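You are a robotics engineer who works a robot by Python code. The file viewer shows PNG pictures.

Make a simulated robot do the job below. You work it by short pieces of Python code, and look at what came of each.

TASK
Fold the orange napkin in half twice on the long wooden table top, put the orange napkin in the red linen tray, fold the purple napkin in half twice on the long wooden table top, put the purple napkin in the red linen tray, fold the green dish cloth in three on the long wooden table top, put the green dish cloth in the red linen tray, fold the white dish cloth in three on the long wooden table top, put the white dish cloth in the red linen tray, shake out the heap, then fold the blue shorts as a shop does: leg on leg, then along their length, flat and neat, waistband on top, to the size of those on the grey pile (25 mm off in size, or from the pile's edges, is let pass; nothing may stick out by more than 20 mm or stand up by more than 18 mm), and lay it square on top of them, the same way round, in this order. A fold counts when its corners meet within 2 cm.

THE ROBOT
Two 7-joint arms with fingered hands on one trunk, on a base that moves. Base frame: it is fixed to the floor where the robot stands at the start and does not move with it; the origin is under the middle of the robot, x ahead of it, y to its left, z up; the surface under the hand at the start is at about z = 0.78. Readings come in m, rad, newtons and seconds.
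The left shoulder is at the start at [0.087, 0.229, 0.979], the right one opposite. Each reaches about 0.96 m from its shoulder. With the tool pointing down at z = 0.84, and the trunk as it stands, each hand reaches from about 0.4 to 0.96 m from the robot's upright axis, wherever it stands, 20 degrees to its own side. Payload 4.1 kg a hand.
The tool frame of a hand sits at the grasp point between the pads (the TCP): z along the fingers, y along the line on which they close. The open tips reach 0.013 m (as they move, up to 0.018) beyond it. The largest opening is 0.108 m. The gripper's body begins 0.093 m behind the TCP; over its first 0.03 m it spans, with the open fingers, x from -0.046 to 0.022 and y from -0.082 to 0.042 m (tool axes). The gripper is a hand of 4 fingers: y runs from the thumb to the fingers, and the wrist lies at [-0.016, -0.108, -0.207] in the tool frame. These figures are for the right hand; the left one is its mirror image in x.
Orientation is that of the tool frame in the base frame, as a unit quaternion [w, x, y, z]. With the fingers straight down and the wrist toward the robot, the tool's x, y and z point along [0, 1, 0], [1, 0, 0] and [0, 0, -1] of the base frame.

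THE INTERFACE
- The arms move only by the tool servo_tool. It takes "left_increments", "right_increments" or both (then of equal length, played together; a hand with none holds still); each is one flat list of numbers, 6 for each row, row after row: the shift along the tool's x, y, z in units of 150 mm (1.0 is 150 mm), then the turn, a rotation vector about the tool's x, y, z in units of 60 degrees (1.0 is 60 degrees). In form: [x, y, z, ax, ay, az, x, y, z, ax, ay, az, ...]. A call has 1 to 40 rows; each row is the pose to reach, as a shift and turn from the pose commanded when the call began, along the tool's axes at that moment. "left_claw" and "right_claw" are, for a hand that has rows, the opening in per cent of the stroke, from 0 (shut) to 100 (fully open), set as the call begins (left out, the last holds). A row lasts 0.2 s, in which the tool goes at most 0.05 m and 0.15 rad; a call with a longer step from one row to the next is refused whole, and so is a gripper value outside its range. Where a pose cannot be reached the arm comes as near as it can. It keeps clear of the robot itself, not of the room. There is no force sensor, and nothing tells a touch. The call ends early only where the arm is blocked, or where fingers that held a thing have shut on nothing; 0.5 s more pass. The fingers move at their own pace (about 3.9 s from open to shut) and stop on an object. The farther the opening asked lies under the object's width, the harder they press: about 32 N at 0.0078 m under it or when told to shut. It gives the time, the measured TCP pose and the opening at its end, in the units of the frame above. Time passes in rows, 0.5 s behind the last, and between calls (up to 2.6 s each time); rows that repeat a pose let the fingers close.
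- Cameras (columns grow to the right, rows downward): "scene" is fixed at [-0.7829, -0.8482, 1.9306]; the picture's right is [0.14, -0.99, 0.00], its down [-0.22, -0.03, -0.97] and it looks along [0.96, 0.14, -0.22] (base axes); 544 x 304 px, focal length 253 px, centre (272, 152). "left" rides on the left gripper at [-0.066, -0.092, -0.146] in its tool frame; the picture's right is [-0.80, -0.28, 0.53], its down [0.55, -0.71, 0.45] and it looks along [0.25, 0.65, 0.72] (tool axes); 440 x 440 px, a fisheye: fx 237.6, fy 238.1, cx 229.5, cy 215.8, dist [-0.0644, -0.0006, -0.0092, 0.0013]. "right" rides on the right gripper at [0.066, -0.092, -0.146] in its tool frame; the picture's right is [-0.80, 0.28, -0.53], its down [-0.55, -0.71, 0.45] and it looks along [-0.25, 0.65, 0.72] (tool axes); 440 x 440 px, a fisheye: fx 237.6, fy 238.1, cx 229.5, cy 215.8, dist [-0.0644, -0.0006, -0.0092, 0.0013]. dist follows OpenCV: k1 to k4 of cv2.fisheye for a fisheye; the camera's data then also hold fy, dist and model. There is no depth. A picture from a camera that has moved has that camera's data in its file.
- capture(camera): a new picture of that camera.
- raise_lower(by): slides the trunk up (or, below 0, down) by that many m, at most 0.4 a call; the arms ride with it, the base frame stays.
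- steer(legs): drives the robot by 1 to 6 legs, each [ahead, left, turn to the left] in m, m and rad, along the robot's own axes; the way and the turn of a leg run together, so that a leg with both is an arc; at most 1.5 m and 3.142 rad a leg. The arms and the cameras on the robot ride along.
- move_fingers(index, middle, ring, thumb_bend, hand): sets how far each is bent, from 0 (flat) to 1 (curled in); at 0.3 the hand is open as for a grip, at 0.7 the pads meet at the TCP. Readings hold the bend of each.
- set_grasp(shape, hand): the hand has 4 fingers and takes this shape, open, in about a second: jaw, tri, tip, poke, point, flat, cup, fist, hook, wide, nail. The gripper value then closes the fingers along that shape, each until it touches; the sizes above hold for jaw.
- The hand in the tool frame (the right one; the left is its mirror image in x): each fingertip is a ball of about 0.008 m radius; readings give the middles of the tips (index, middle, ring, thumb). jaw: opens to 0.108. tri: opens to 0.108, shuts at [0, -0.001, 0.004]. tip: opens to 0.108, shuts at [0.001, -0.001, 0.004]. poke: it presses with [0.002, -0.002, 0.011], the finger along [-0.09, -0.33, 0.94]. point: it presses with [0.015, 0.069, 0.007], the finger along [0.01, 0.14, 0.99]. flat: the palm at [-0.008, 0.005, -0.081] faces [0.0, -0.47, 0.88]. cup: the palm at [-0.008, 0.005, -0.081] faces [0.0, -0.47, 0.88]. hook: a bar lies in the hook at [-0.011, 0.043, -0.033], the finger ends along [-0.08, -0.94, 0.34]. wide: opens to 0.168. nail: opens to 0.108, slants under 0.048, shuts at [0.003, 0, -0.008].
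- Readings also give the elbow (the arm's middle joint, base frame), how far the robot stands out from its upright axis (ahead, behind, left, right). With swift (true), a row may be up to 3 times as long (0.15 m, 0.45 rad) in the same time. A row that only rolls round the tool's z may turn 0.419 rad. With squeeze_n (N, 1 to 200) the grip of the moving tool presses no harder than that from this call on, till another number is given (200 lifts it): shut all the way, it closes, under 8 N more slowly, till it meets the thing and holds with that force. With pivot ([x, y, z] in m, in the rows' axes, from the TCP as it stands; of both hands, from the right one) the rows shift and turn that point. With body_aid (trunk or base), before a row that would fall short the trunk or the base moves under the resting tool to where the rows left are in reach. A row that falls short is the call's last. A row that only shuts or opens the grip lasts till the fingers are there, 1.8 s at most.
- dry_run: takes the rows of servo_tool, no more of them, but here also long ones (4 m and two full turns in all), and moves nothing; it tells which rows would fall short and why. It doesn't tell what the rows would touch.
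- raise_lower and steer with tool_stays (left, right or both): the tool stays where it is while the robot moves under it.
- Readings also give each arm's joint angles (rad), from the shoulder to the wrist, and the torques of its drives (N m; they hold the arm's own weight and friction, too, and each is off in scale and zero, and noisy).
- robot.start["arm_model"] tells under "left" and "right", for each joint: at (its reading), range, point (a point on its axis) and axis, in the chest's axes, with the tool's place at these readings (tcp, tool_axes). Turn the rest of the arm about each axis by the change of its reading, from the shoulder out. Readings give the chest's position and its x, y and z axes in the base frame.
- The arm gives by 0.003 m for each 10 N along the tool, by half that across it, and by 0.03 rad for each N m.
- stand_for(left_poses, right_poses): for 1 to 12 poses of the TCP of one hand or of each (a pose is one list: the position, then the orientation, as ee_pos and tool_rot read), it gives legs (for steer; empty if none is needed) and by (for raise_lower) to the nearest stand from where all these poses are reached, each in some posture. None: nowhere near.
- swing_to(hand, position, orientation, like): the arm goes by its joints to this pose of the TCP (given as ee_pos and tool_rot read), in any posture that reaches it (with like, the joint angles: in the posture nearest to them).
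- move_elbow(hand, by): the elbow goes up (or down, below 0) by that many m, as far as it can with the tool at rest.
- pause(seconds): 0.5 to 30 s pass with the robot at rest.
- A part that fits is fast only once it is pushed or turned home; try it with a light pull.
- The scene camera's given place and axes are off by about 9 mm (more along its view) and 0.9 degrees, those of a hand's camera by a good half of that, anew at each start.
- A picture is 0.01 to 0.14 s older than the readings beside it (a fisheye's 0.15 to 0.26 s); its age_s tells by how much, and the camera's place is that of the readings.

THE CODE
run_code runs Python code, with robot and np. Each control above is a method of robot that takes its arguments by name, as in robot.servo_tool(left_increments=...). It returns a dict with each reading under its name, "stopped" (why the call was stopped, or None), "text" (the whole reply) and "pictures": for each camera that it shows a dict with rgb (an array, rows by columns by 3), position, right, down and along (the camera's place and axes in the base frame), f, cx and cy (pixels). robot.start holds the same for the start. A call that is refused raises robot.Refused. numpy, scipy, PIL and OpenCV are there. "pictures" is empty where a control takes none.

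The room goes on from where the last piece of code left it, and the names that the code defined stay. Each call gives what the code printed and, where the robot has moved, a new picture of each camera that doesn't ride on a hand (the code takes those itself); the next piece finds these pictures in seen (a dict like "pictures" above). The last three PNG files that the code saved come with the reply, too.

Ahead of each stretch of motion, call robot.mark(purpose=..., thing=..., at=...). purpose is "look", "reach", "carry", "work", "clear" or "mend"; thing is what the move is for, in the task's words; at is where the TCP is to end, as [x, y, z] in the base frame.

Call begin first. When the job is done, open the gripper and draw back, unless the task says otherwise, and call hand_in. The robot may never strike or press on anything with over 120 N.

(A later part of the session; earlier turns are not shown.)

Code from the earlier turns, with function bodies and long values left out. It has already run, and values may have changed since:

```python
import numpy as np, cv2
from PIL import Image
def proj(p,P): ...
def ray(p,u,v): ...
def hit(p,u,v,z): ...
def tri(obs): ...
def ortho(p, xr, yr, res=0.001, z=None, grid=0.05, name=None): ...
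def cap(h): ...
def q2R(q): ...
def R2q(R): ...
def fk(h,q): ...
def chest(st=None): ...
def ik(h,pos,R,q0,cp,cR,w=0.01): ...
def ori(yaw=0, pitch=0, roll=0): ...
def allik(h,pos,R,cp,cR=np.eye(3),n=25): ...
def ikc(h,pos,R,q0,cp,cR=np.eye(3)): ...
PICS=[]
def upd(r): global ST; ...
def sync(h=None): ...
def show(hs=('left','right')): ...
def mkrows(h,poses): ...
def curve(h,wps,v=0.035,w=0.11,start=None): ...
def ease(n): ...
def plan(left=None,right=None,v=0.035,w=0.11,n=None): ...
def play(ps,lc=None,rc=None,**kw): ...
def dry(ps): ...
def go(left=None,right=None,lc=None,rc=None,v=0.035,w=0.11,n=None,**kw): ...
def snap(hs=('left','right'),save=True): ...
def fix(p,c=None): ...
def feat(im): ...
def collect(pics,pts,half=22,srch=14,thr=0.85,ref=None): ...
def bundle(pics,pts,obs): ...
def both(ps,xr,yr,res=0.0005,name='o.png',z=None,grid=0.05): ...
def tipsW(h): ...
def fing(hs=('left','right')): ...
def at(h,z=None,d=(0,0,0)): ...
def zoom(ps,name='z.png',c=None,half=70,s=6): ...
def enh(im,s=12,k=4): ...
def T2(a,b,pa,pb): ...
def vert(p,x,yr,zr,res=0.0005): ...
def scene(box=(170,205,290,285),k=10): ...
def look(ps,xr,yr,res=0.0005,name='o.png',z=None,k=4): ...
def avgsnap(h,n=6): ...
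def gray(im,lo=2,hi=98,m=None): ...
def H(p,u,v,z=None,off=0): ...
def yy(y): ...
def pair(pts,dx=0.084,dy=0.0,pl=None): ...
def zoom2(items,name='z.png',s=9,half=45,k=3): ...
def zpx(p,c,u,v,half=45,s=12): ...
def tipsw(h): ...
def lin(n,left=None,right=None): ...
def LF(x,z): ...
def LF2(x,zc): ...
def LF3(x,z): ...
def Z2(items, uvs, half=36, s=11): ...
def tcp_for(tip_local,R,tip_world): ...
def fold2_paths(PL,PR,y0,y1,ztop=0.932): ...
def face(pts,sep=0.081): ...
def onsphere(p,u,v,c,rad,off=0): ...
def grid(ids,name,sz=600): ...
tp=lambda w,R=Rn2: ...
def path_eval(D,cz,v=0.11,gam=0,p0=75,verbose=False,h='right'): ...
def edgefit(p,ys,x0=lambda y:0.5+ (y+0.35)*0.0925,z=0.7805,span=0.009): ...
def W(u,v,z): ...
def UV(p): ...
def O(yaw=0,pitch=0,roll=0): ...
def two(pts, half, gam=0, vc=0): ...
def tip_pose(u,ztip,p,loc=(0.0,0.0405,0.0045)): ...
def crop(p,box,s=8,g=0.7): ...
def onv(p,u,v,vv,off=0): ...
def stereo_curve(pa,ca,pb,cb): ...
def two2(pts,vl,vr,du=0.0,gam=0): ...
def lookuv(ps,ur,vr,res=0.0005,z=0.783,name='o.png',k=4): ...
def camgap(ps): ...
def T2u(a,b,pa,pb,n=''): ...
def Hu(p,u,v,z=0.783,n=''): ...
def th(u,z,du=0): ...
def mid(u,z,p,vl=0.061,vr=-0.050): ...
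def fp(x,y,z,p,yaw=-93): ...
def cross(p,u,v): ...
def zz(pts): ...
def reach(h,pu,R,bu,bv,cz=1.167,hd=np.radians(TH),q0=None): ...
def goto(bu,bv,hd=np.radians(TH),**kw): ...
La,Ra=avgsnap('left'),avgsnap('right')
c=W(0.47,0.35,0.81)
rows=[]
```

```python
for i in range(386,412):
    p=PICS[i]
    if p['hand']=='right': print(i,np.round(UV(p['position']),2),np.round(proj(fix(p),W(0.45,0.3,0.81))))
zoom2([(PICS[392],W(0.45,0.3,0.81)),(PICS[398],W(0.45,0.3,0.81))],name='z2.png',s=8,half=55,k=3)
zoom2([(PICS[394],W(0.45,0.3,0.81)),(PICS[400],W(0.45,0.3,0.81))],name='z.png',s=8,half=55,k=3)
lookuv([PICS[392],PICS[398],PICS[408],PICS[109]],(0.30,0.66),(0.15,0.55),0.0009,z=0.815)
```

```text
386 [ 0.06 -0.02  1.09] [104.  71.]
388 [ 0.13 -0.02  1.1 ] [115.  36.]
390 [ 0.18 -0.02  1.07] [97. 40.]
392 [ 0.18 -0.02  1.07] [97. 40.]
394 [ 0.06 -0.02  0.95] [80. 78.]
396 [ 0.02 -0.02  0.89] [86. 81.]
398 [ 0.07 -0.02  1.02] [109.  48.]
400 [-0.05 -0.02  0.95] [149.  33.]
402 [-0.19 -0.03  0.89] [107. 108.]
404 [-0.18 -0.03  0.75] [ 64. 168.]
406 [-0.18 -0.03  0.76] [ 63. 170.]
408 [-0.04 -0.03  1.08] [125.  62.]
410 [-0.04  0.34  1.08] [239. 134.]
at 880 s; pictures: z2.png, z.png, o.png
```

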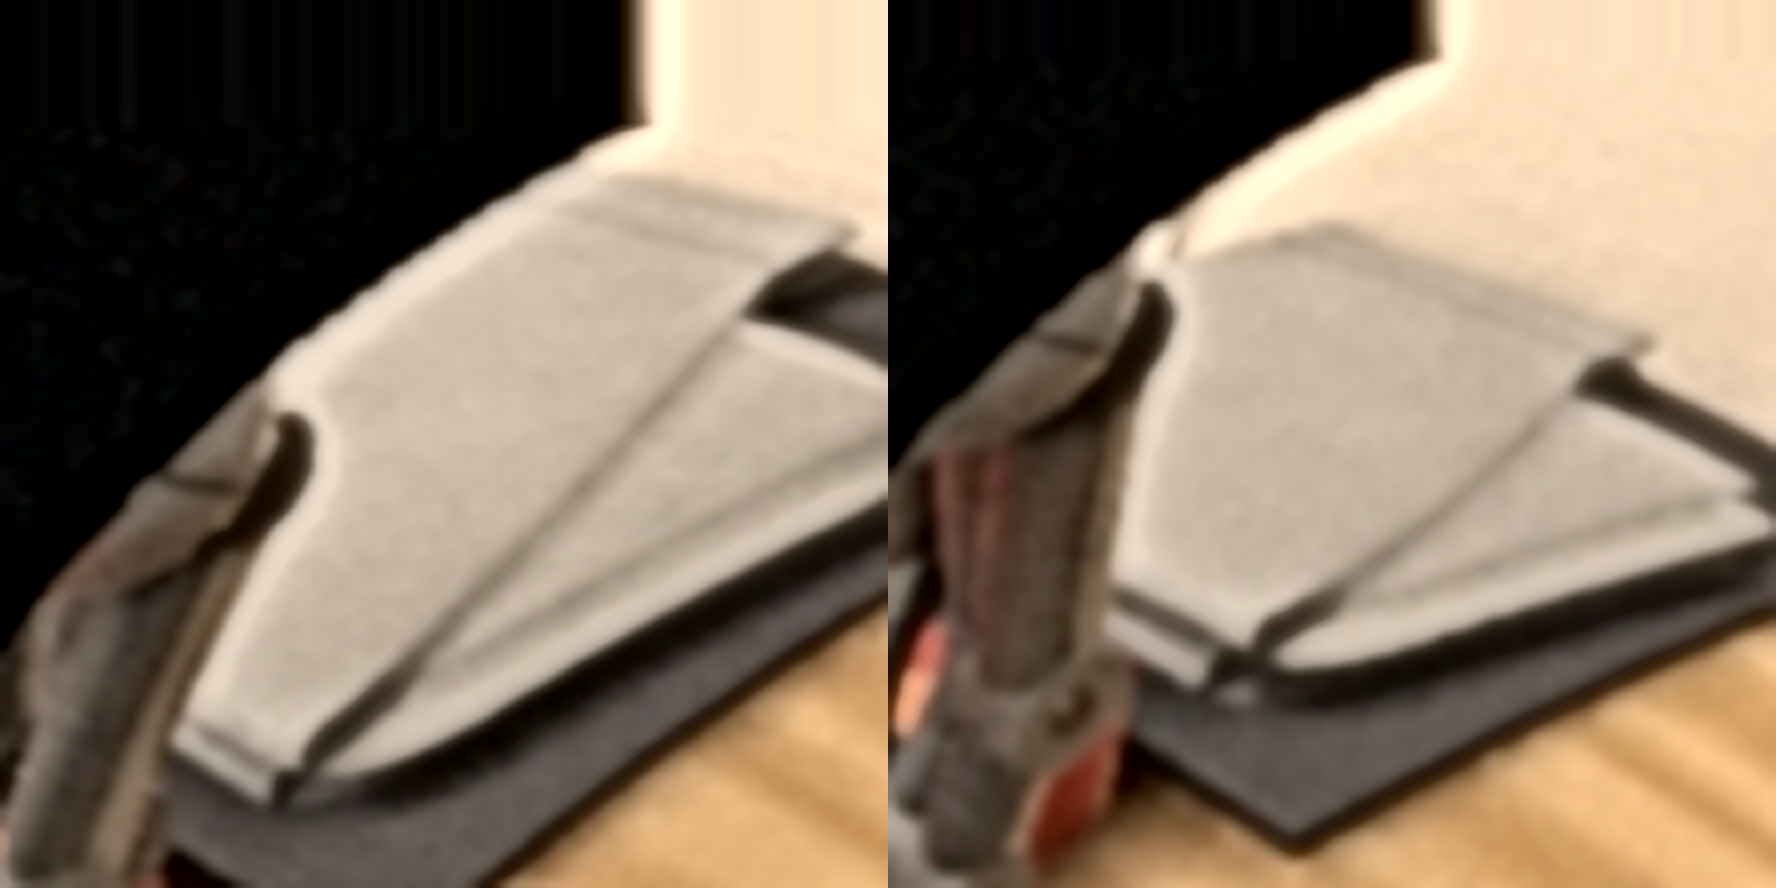

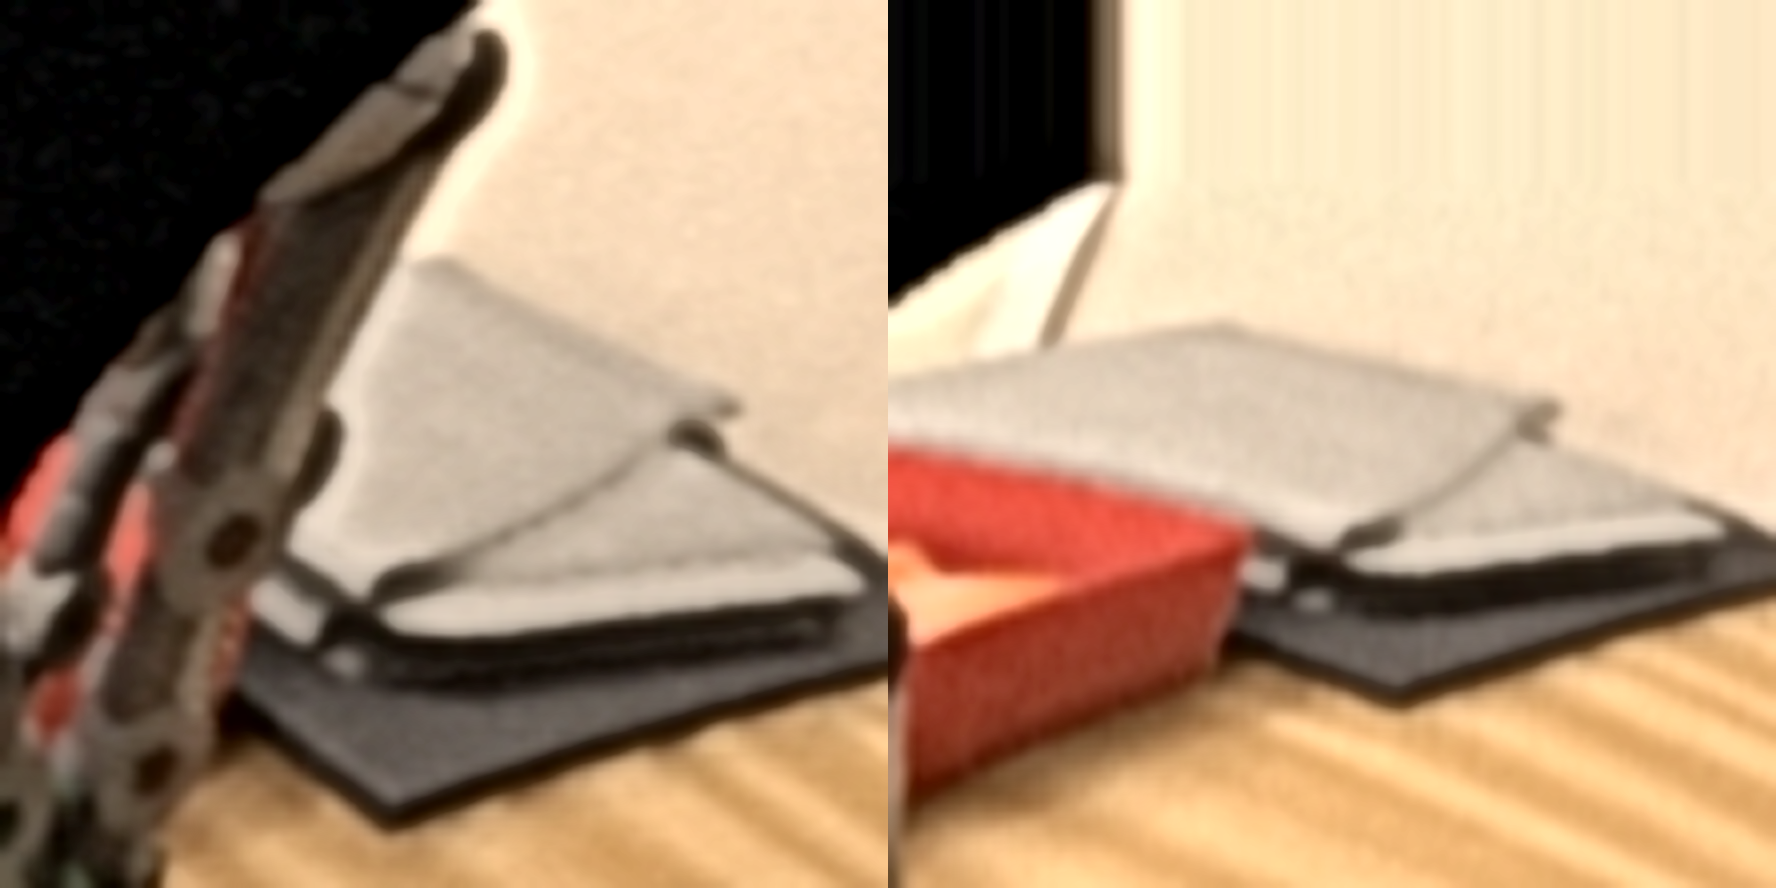

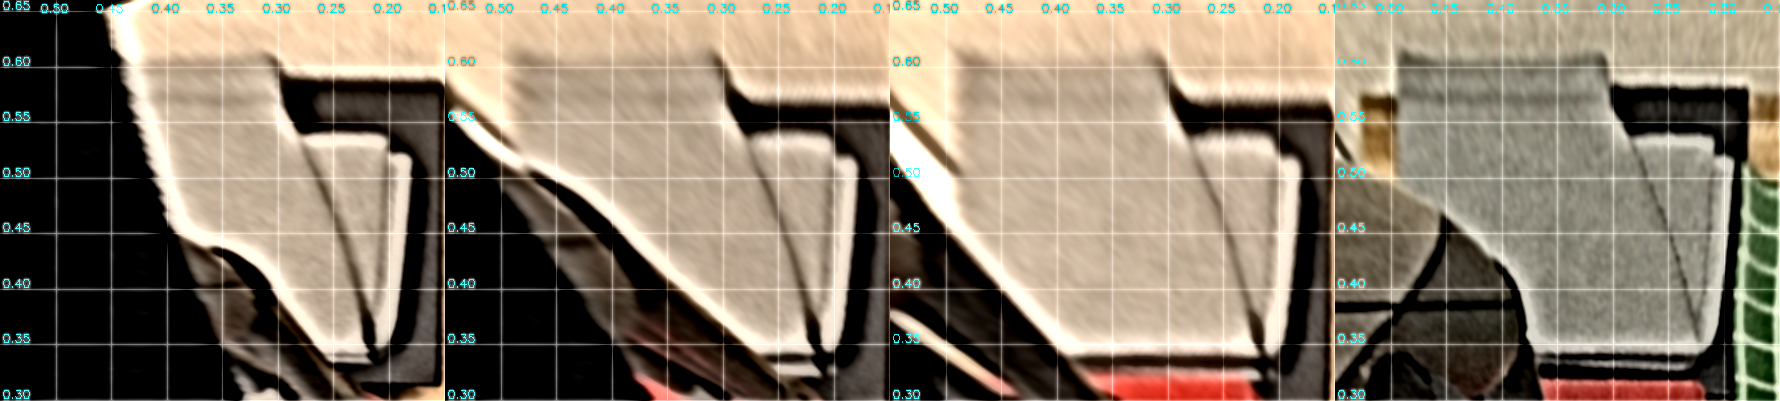

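```python
c=W(0.2,-0.6,0.81)
rows=[]
for i,p in enumerate(PICS):
    if 'hand' not in p: continue
    q=fix(p); uv=proj(q,c)
    im=p['rgb'].astype(int); m=(im[...,2]>im[...,0]+35)&(im[...,2]>im[...,1]+15)&(im[...,0]<110)
    if m.sum()>1500: rows.append((i,p['hand'],int(m.sum()),np.round(UV(q['position']),2).tolist(),np.round(uv).tolist()))
rows.sort(key=lambda r:-r[2])
for r_ in rows[:25]: print(r_)
```

```text
(3, 'right', 4978, [-0.08, -0.51, 1.35], [186.0, 261.0])
(432, 'right', 3548, [0.18, -0.19, 1.08], [344.0, 357.0])
(430, 'right', 3501, [0.16, -0.19, 1.08], [348.0, 347.0])
(112, 'right', 3065, [0.03, -0.29, 1.06], [324.0, 386.0])
(434, 'right', 2712, [0.04, -0.19, 0.96], [368.0, 351.0])
(106, 'right', 2693, [0.03, -0.29, 1.06], [324.0, 387.0])
(104, 'right', 2420, [0.03, -0.29, 1.06], [324.0, 386.0])
(2, 'left', 2189, [0.0, -0.23, 1.5], [430.0, 207.0])
(436, 'right', 2171, [-0.0, -0.19, 0.89], [382.0, 328.0])
(1, 'right', 1927, [-0.13, -0.16, 1.13], [342.0, 292.0])
(330, 'right', 1842, [-0.0, -0.23, 1.02], [358.0, 372.0])
(448, 'right', 1754, [-0.16, -0.14, 0.91], [343.0, 313.0])
at 880 s; pictures: none, as the robot has not moved
```

```python
def bz(p,c,half=60,s=7,k=3,gam=0.7):
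    uv=proj(fix(p),np.array(c)); im=cv2.getRectSubPix(p['rgb'],(2*half+1,2*half+1),(float(uv[0]),float(uv[1])))
    im=cv2.resize(im,None,fx=s,fy=s,interpolation=cv2.INTER_CUBIC); return enh(np.clip((im/255.)**gam*255,0,255).astype(np.uint8),s=25,k=k/2)
c=W(0.2,-0.6,0.81)
Image.fromarray(np.hstack([bz(PICS[3],c),bz(PICS[432],c)])).save('z.png')
Image.fromarray(np.hstack([bz(PICS[112],c),bz(PICS[434],c)])).save('z2.png')
lookuv([PICS[3],PICS[432]],(0.0,0.42),(-0.82,-0.40),0.0005,z=0.80)
```

```text
at 880 s; pictures: z.png, z2.png, o.png
```

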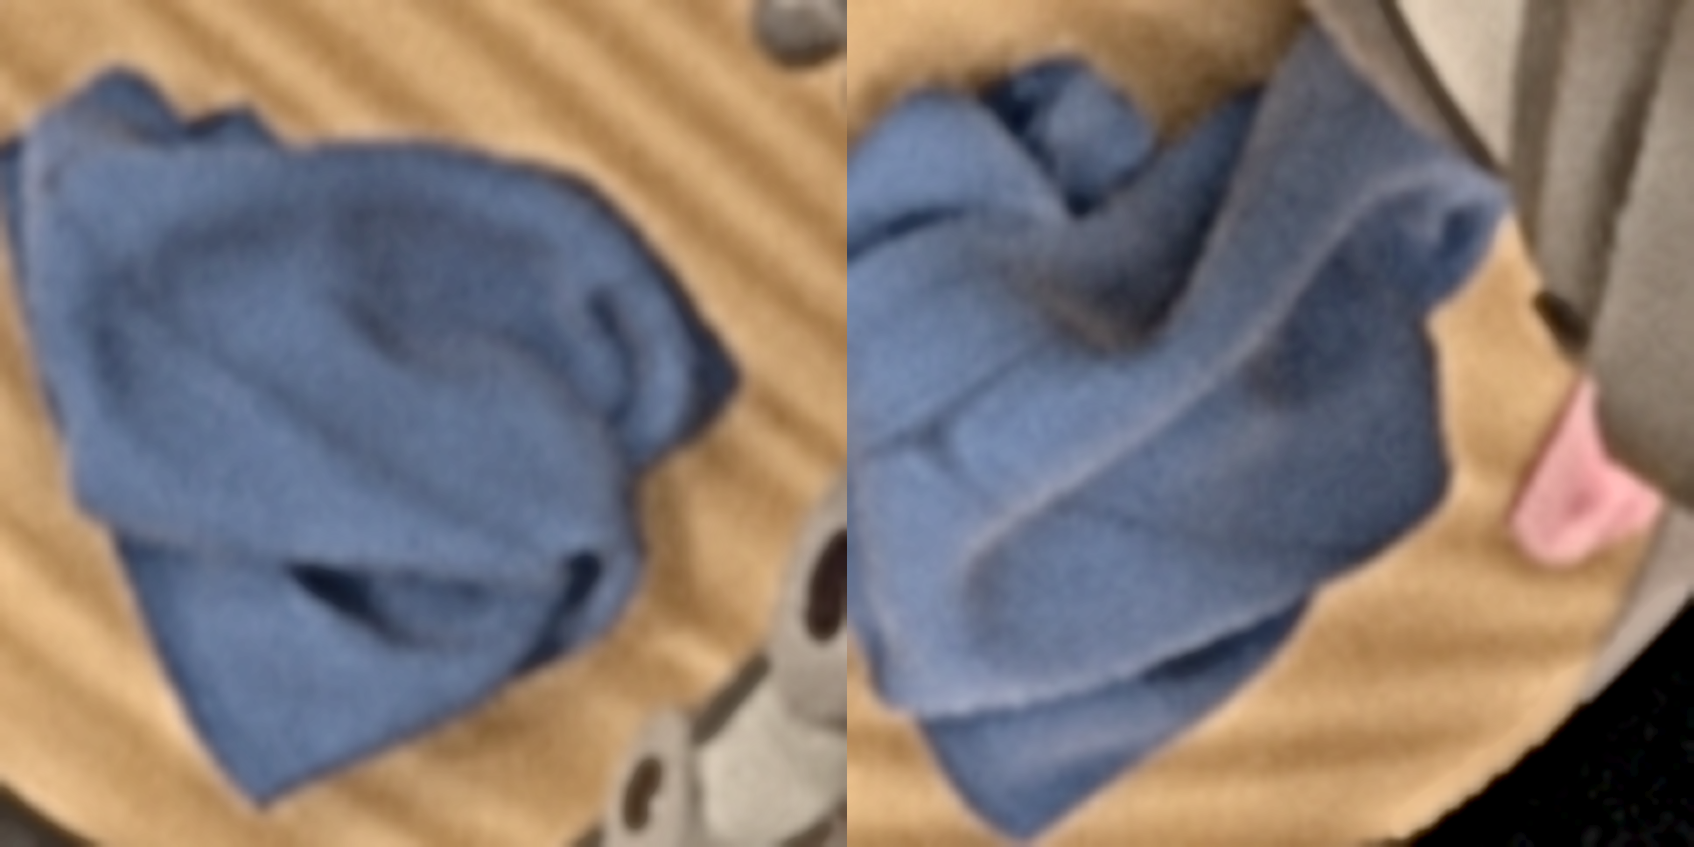

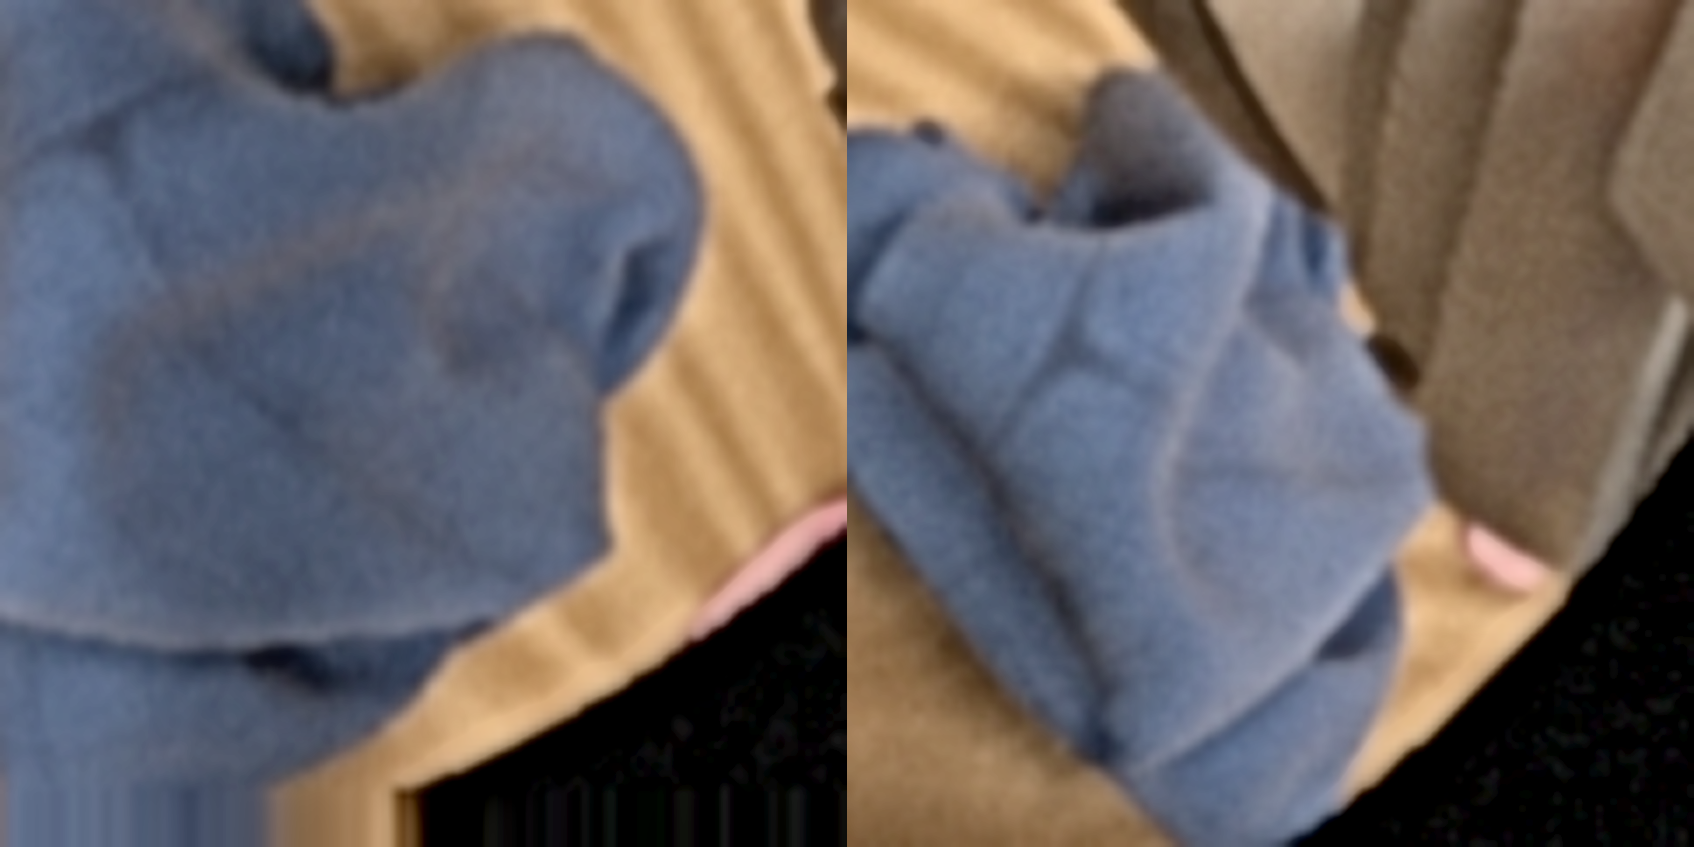

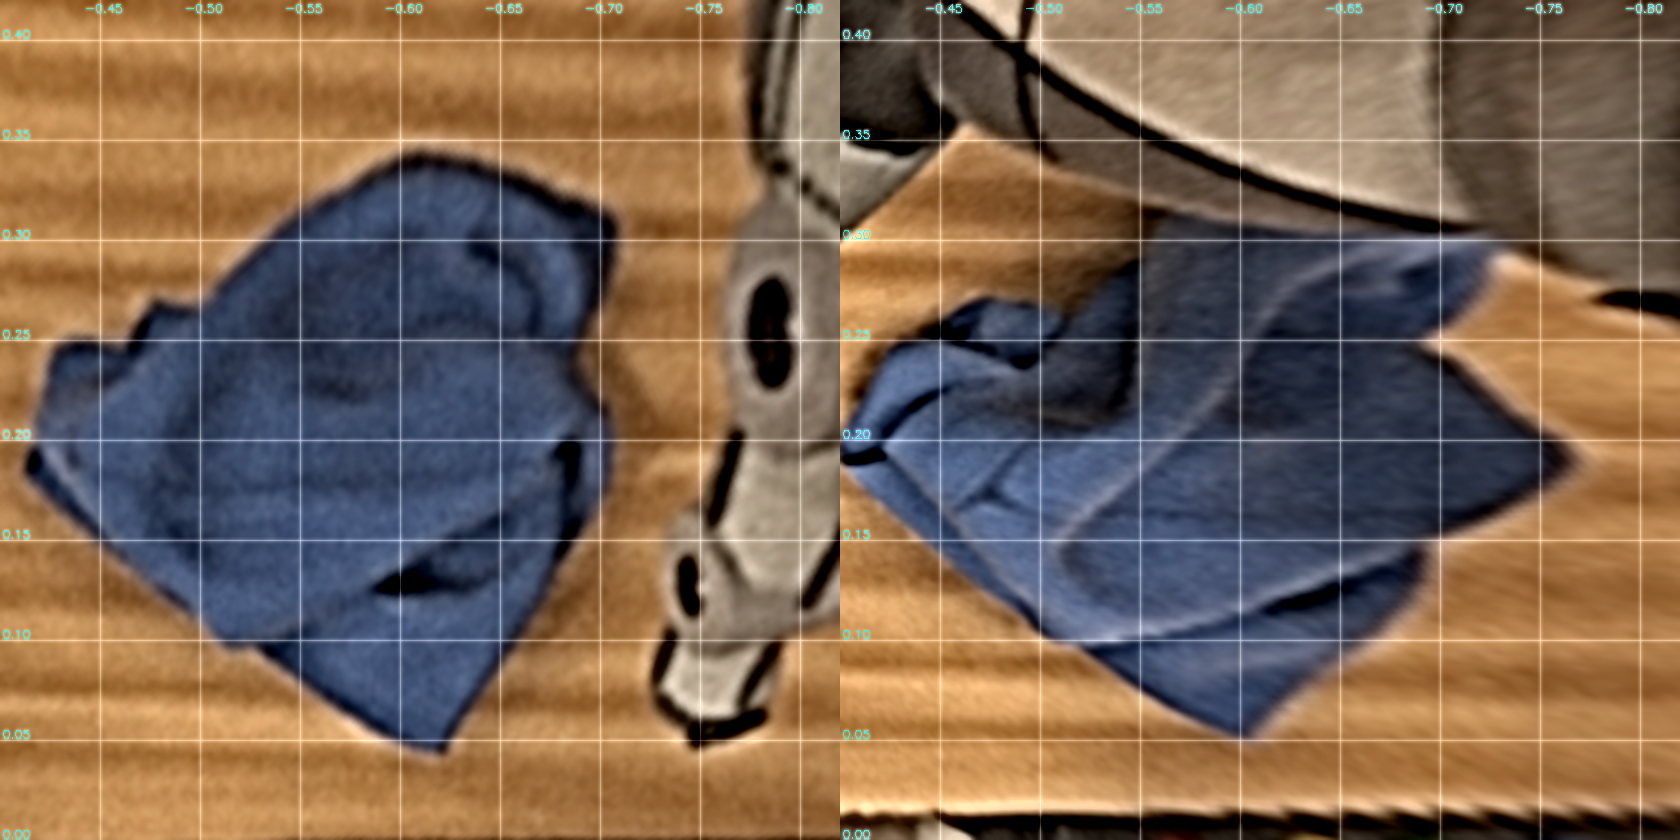

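```python
robot.mark(purpose='reach',thing='blue shorts',at=list(W(0.17,-0.55,0.85)))
goto(-0.50,-0.15)
ps=plan(left=[(W(0.17,-0.10,0.97),O(-15,0))],right=[(W(0.13,-0.42,0.97),O(-8,-3)),(W(0.14,-0.61,0.99),O(-12,-8))],v=0.035,w=0.1)
d=dry(ps); assert 'every row is in reach' in d['text']
r=play(ps,40,60); show()
La,Ra=avgsnap('left'),avgsnap('right'); PICS+= [La,Ra]
Image.fromarray(np.hstack([cv2.resize(p['rgb'],(880,880),interpolation=cv2.INTER_CUBIC) for p in (La,Ra)])).save('cams.png')
lookuv([La,Ra],(0.0,0.42),(-0.82,-0.40),0.0005,z=0.80)
```

```text
None [-0.498 -0.15   0.   ] -0.081 [array([0.133, 0.03 , 0.9  ]), array([ 0.137, -0.197,  0.9  ])]
every row is in reach
left fingertips at the last pose, as now bent (base frame): [[0.681, -0.41, 0.966], [0.687, -0.393, 0.966], [0.695, -0.376, 0.97], [0.644, -0.386, 0.967]]
right fingertips at the last pose, as now bent (base frame): [[0.61, -0.897, 0.984], [0.604, -0.915, 0.984], [0.599, -0.933, 0.988], [0.566, -0.894, 0.99]]
left pos [0.6648, -0.3949, 0.9702] err [0.0001 0.0005 0.0002] [-0.003  0.     0.004] w 0.0435 q [ 1.13  0.68 -0.99  1.95  0.78 -1.49  1.1 ] el [0.454, -0.032, 1.081]
right pos [0.5874, -0.8998, 0.9905] err [0.0001 0.0006 0.0005] [-0.004 -0.002  0.005] w 0.0629 q [ 0.62  1.17 -0.3   1.89  1.01 -1.59  0.78] el [0.199, -0.97, 1.076]
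at 887 s; pictures: scene, cams.png, o.png
```

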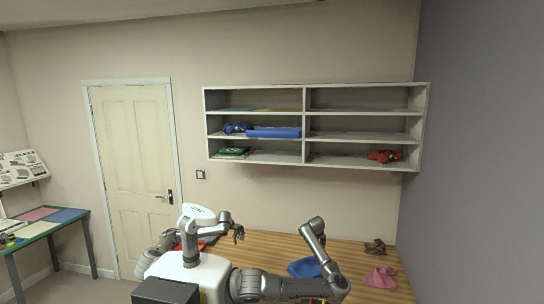

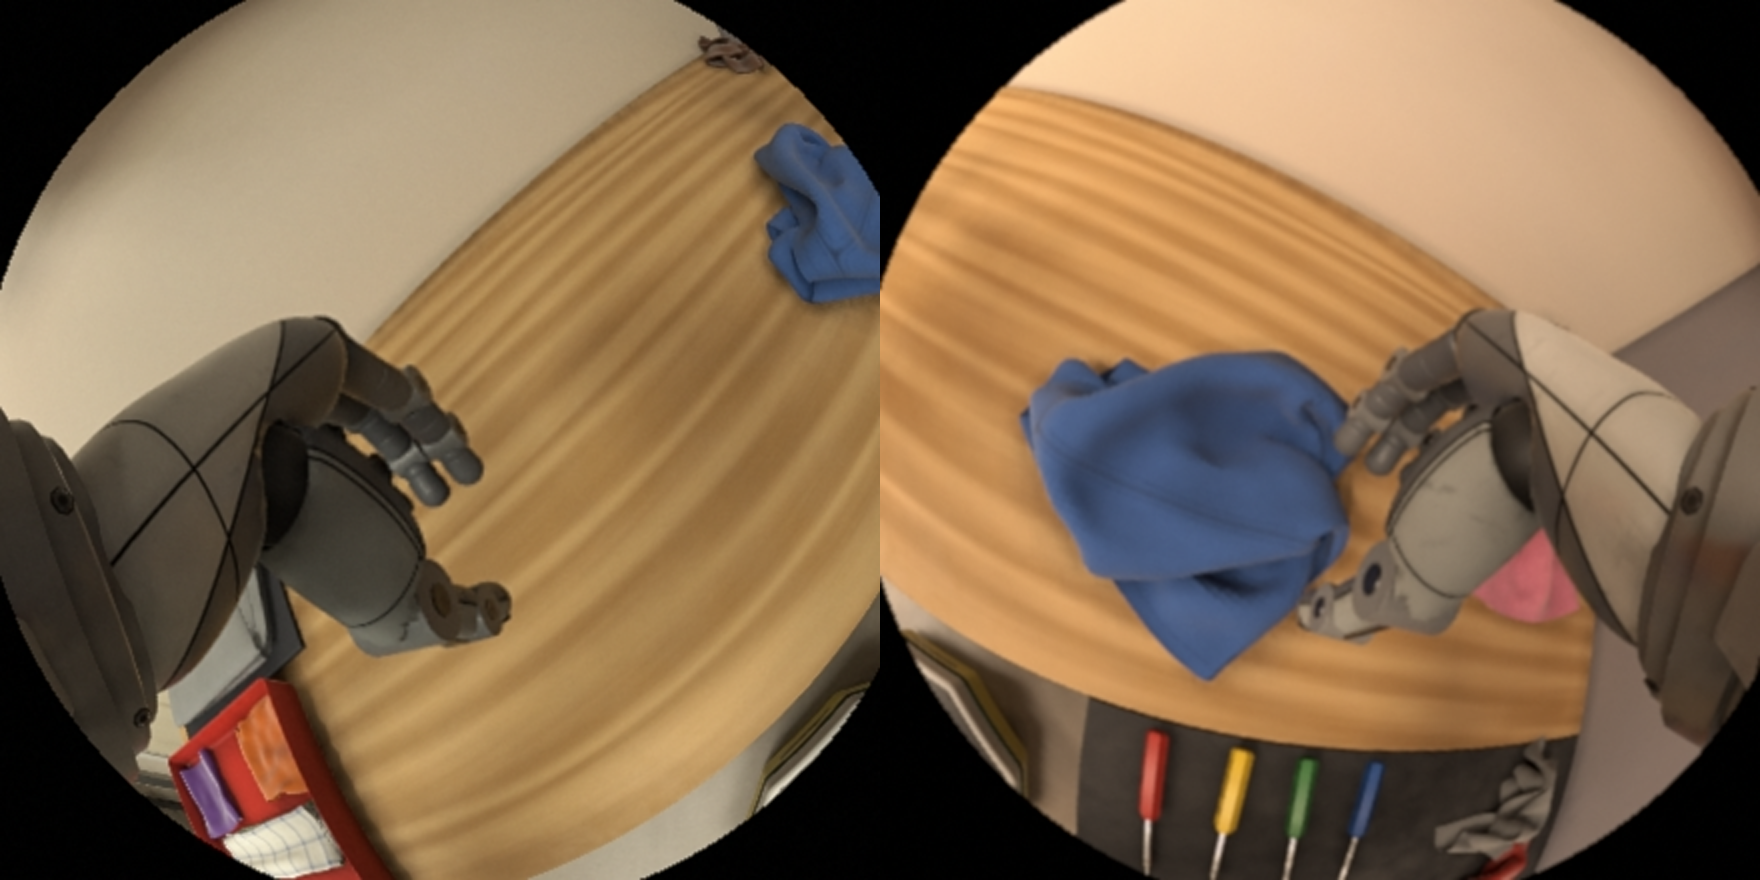

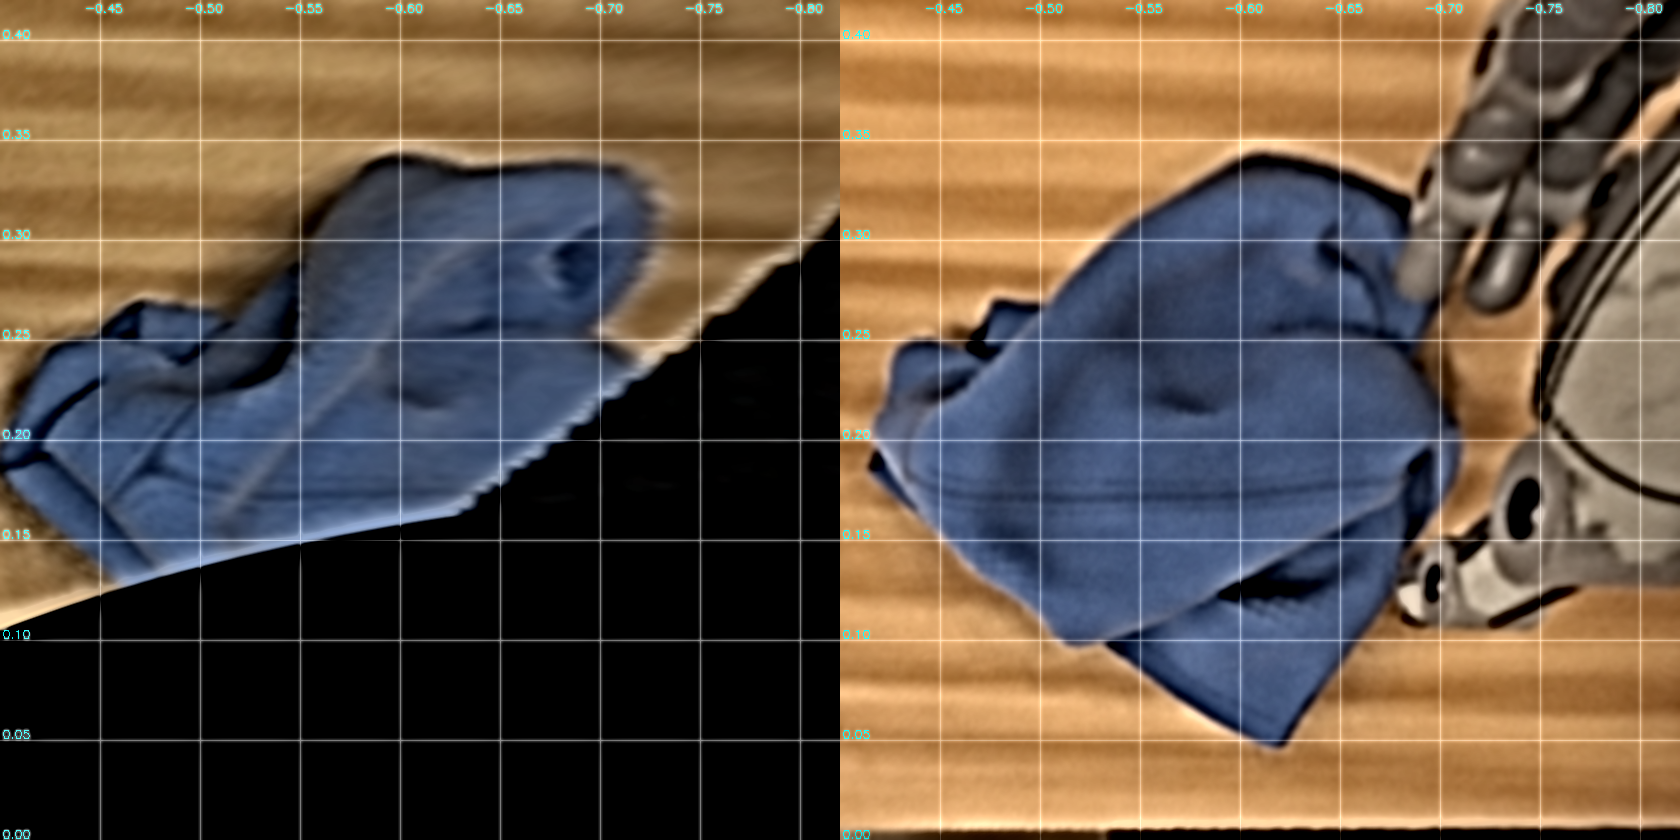

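```python
La,Ra=avgsnap('left',24),avgsnap('right',24); HP=[La,Ra]
def bz2(p,box,s=9,lo=None,hi=None,k=1.5,sg=6):
    x0,y0,x1,y1=box; im=p['rgb'][y0:y1,x0:x1].astype(np.float32)
    g=im.mean(2); m=(im[...,2]>im[...,0]+10)
    lo=np.percentile(g[m],1) if lo is None else lo; hi=np.percentile(g[m],99.7) if hi is None else hi
    g=cv2.resize(g,None,fx=s,fy=s,interpolation=cv2.INTER_CUBIC)
    g=np.clip((g-lo)/(hi-lo),0,1.1)
    g=g+k*(g-cv2.GaussianBlur(g,(0,0),sg*s/3))
    return np.clip(g*220,0,255).astype(np.uint8)
Image.fromarray(bz2(Ra,(60,165,245,350),s=7)).save('z.png')
Image.fromarray(bz2(La,(365,55,440,160),s=11)).save('z2.png')
```

```text
at 887 s; pictures: z.png, z2.png
```

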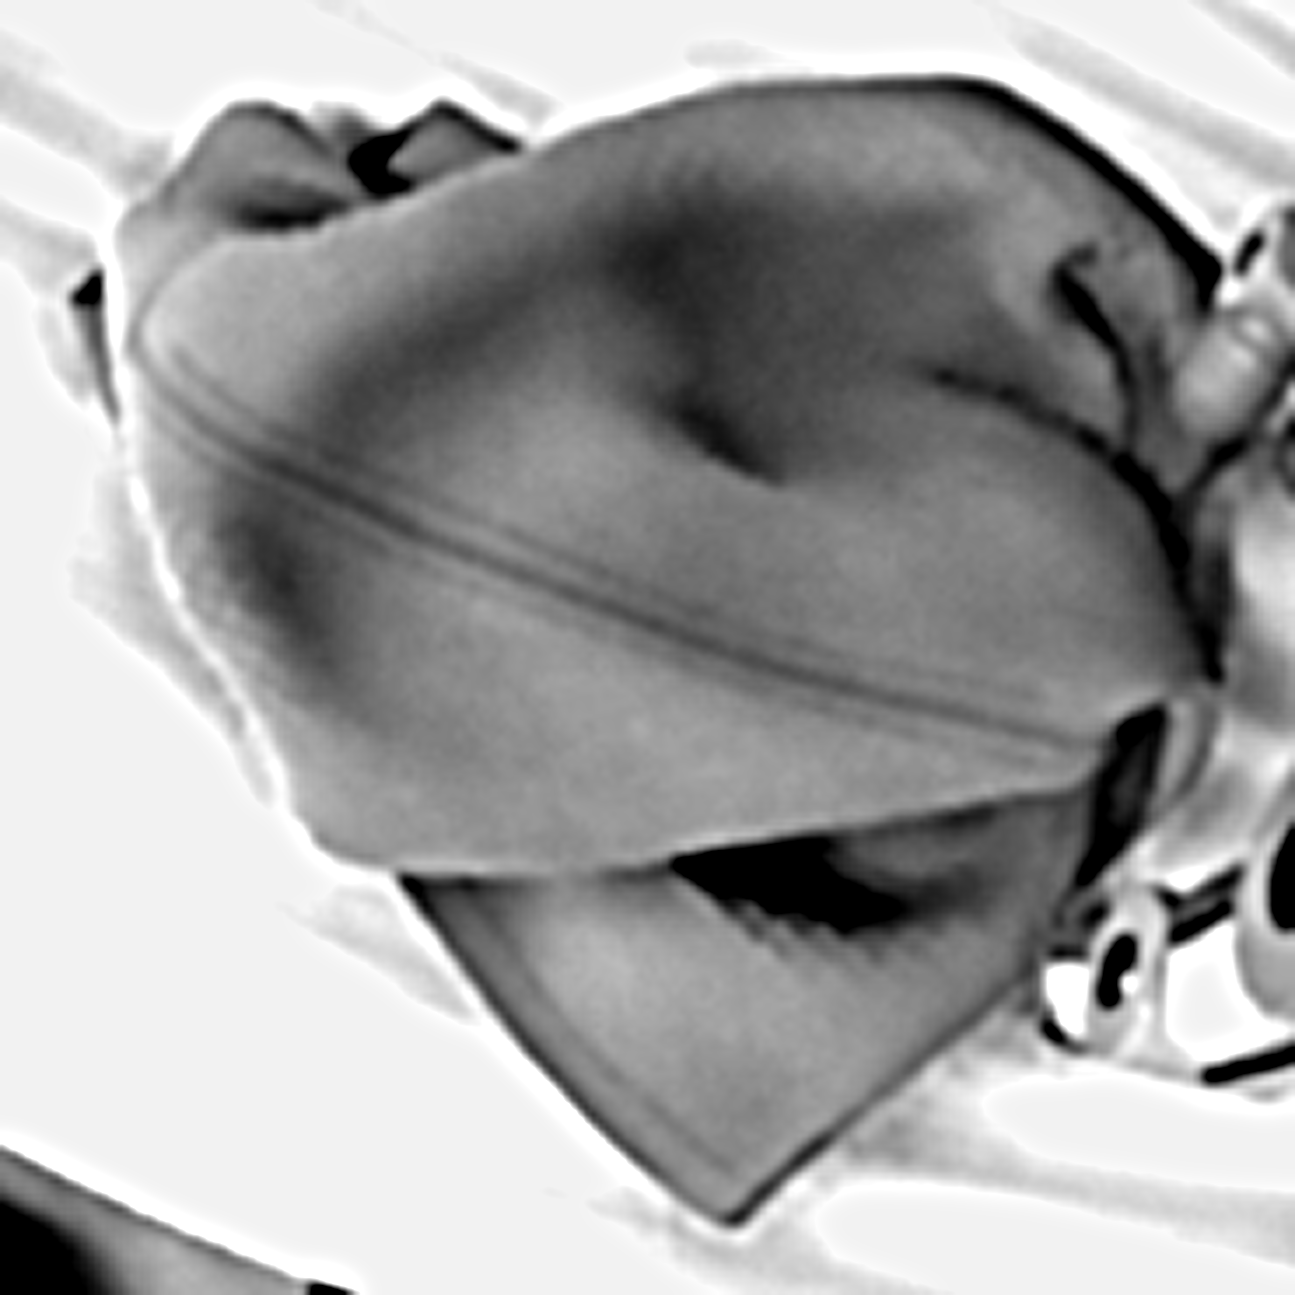

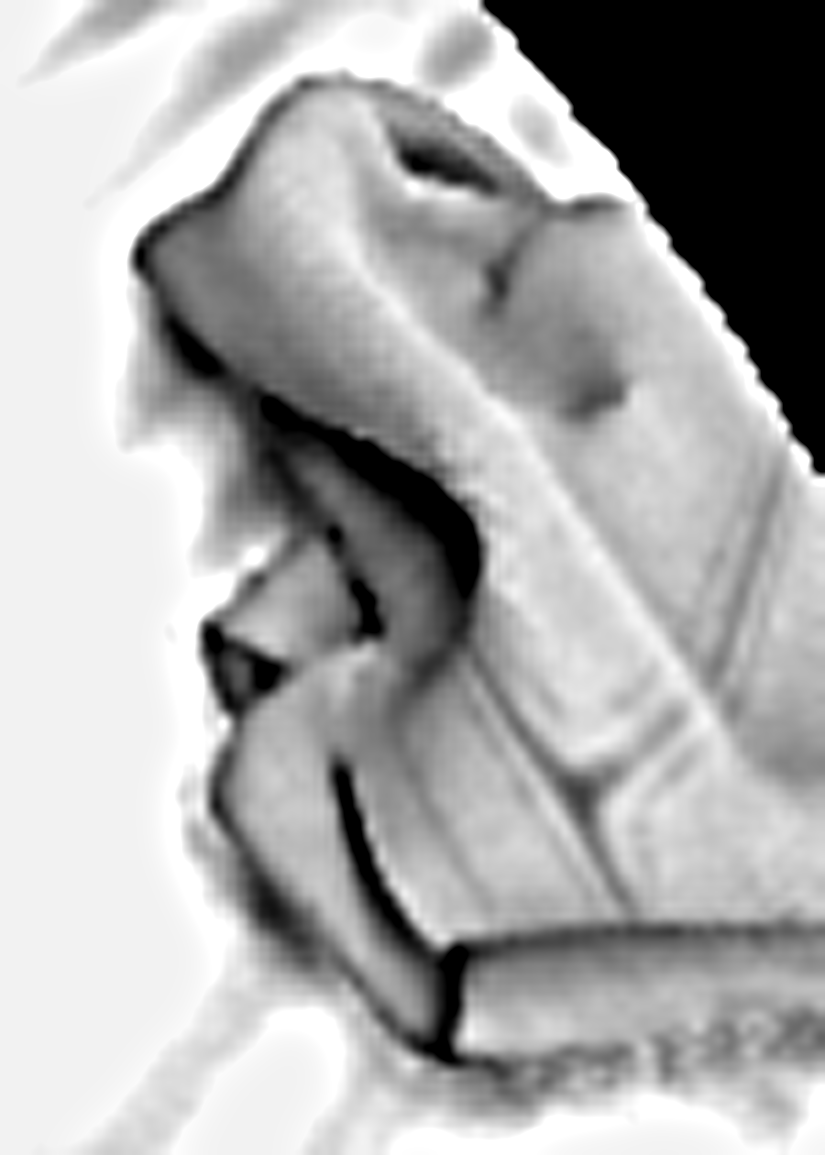

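```python
robot.mark(purpose='reach',thing='blue shorts',at=list(W(0.26,-0.47,0.80)))
ps=plan(right=[(W(0.25,-0.485,0.905),O(-25,-12))],v=0.03,w=0.1)
d=dry(ps); assert 'every row is in reach' in d['text']
r=play(ps); show(('right',))
La,Ra=avgsnap('left',12),avgsnap('right',24); PICS+= [La,Ra]
Image.fromarray(np.hstack([cv2.resize(p['rgb'],(880,880),interpolation=cv2.INTER_CUBIC) for p in (La,Ra)])).save('cams.png')
c=proj(fix(Ra),W(0.22,-0.46,0.80)).astype(int); print(c)
Image.fromarray(bz2(Ra,(c[0]-70,c[1]-70,c[0]+70,c[1]+70),s=9)).save('z.png')
```

```text
every row is in reach
right fingertips at the last pose, as now bent (base frame): [[0.746, -0.797, 0.893], [0.737, -0.813, 0.893], [0.728, -0.829, 0.897], [0.672, -0.769, 0.911]]
right pos [0.7086, -0.7845, 0.9061] err [0.0001 0.0017 0.0011] [-0.004  0.004  0.004] w 0.0629 q [ 0.89  0.78 -0.61  1.51  0.74 -1.64  1.03] el [0.329, -0.861, 1.034]
[172 292]
at 889 s; pictures: scene, cams.png, z.png
```

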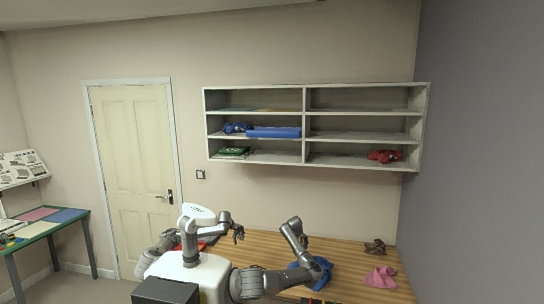

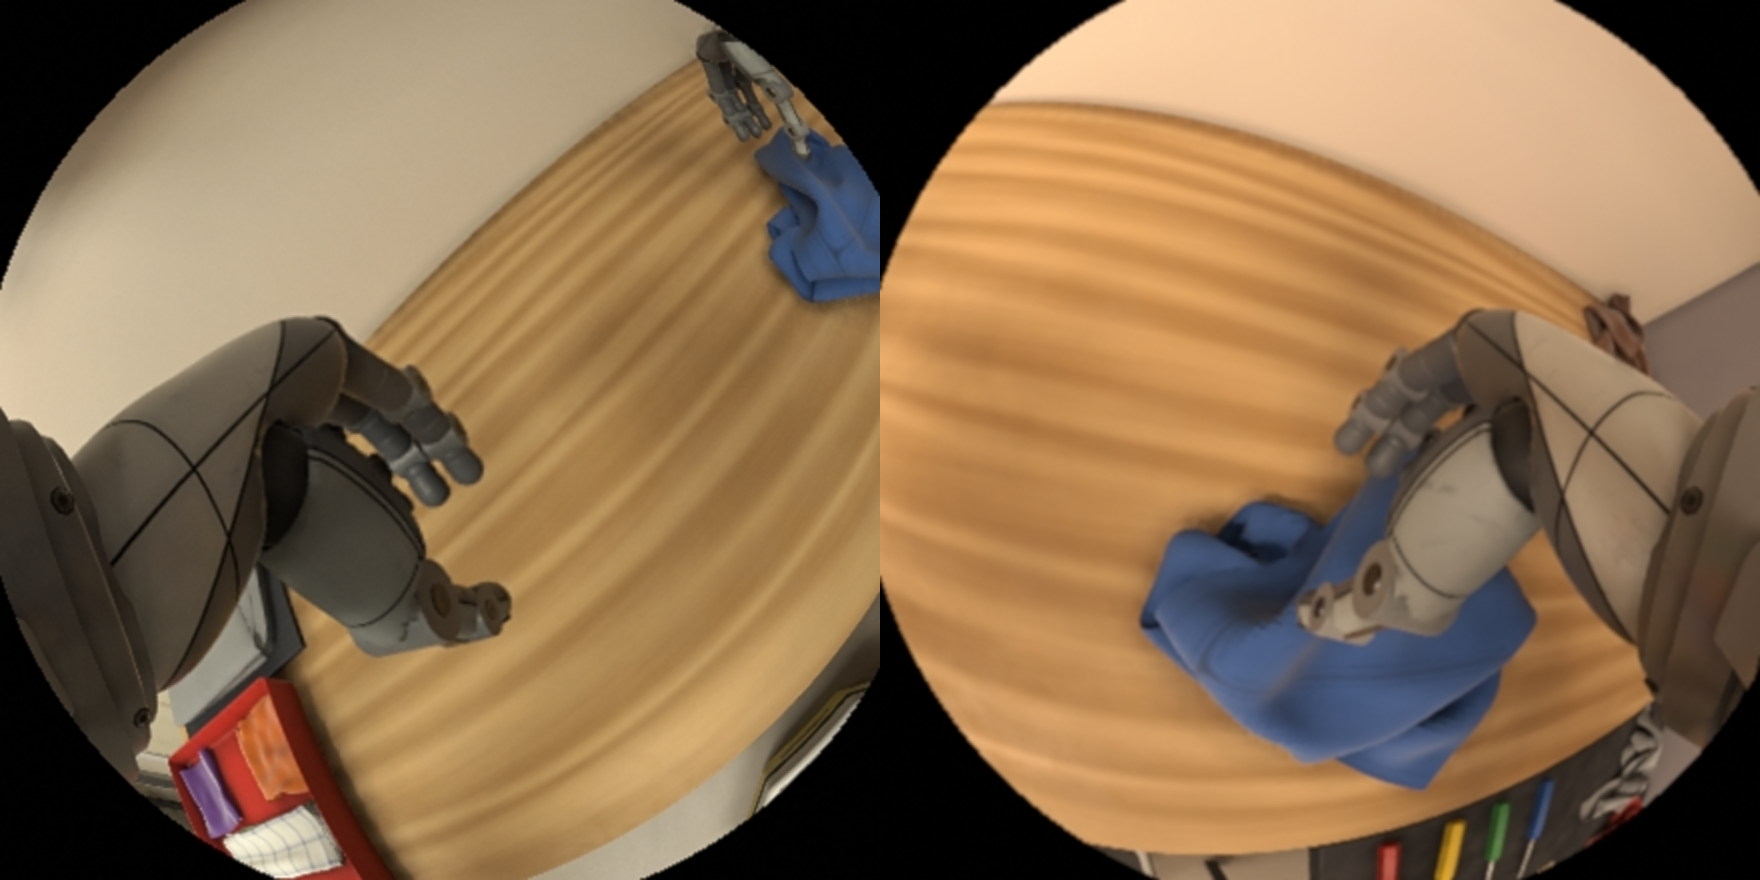

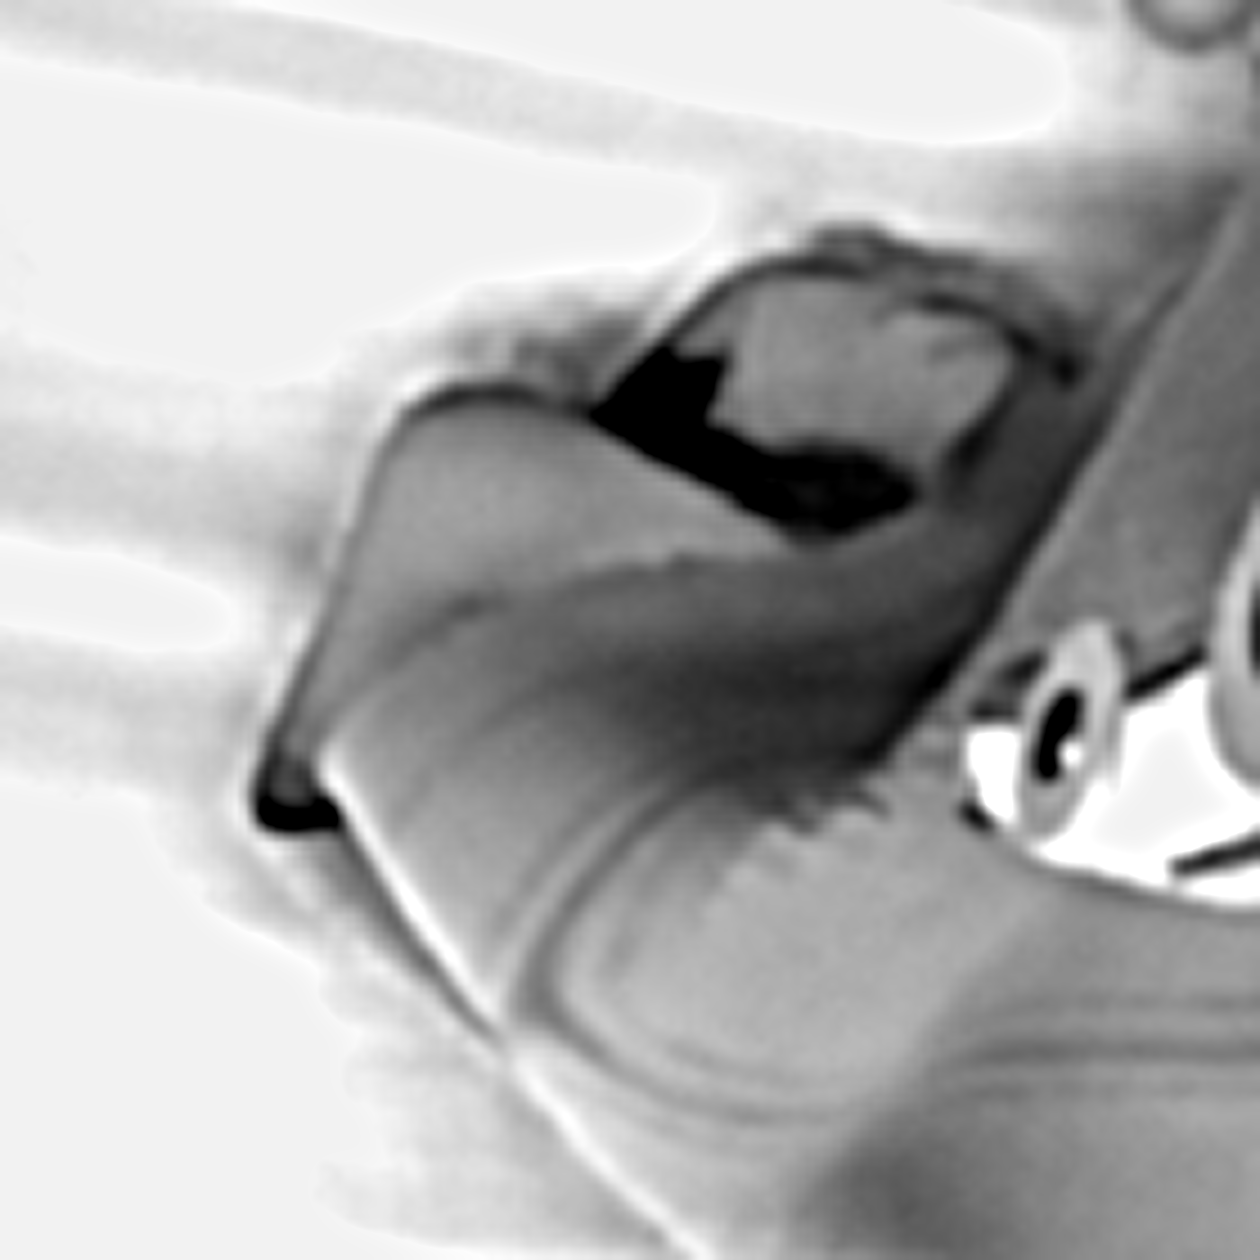

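```python
lookuv([La,Ra,HP[1]],(0.12,0.34),(-0.60,-0.38),0.0004,z=0.80,k=5)
lookuv([La,Ra,HP[1]],(0.12,0.34),(-0.60,-0.38),0.0004,z=0.82,k=5,name='o2.png')
```

```text
at 889 s; pictures: o.png, o2.png
```

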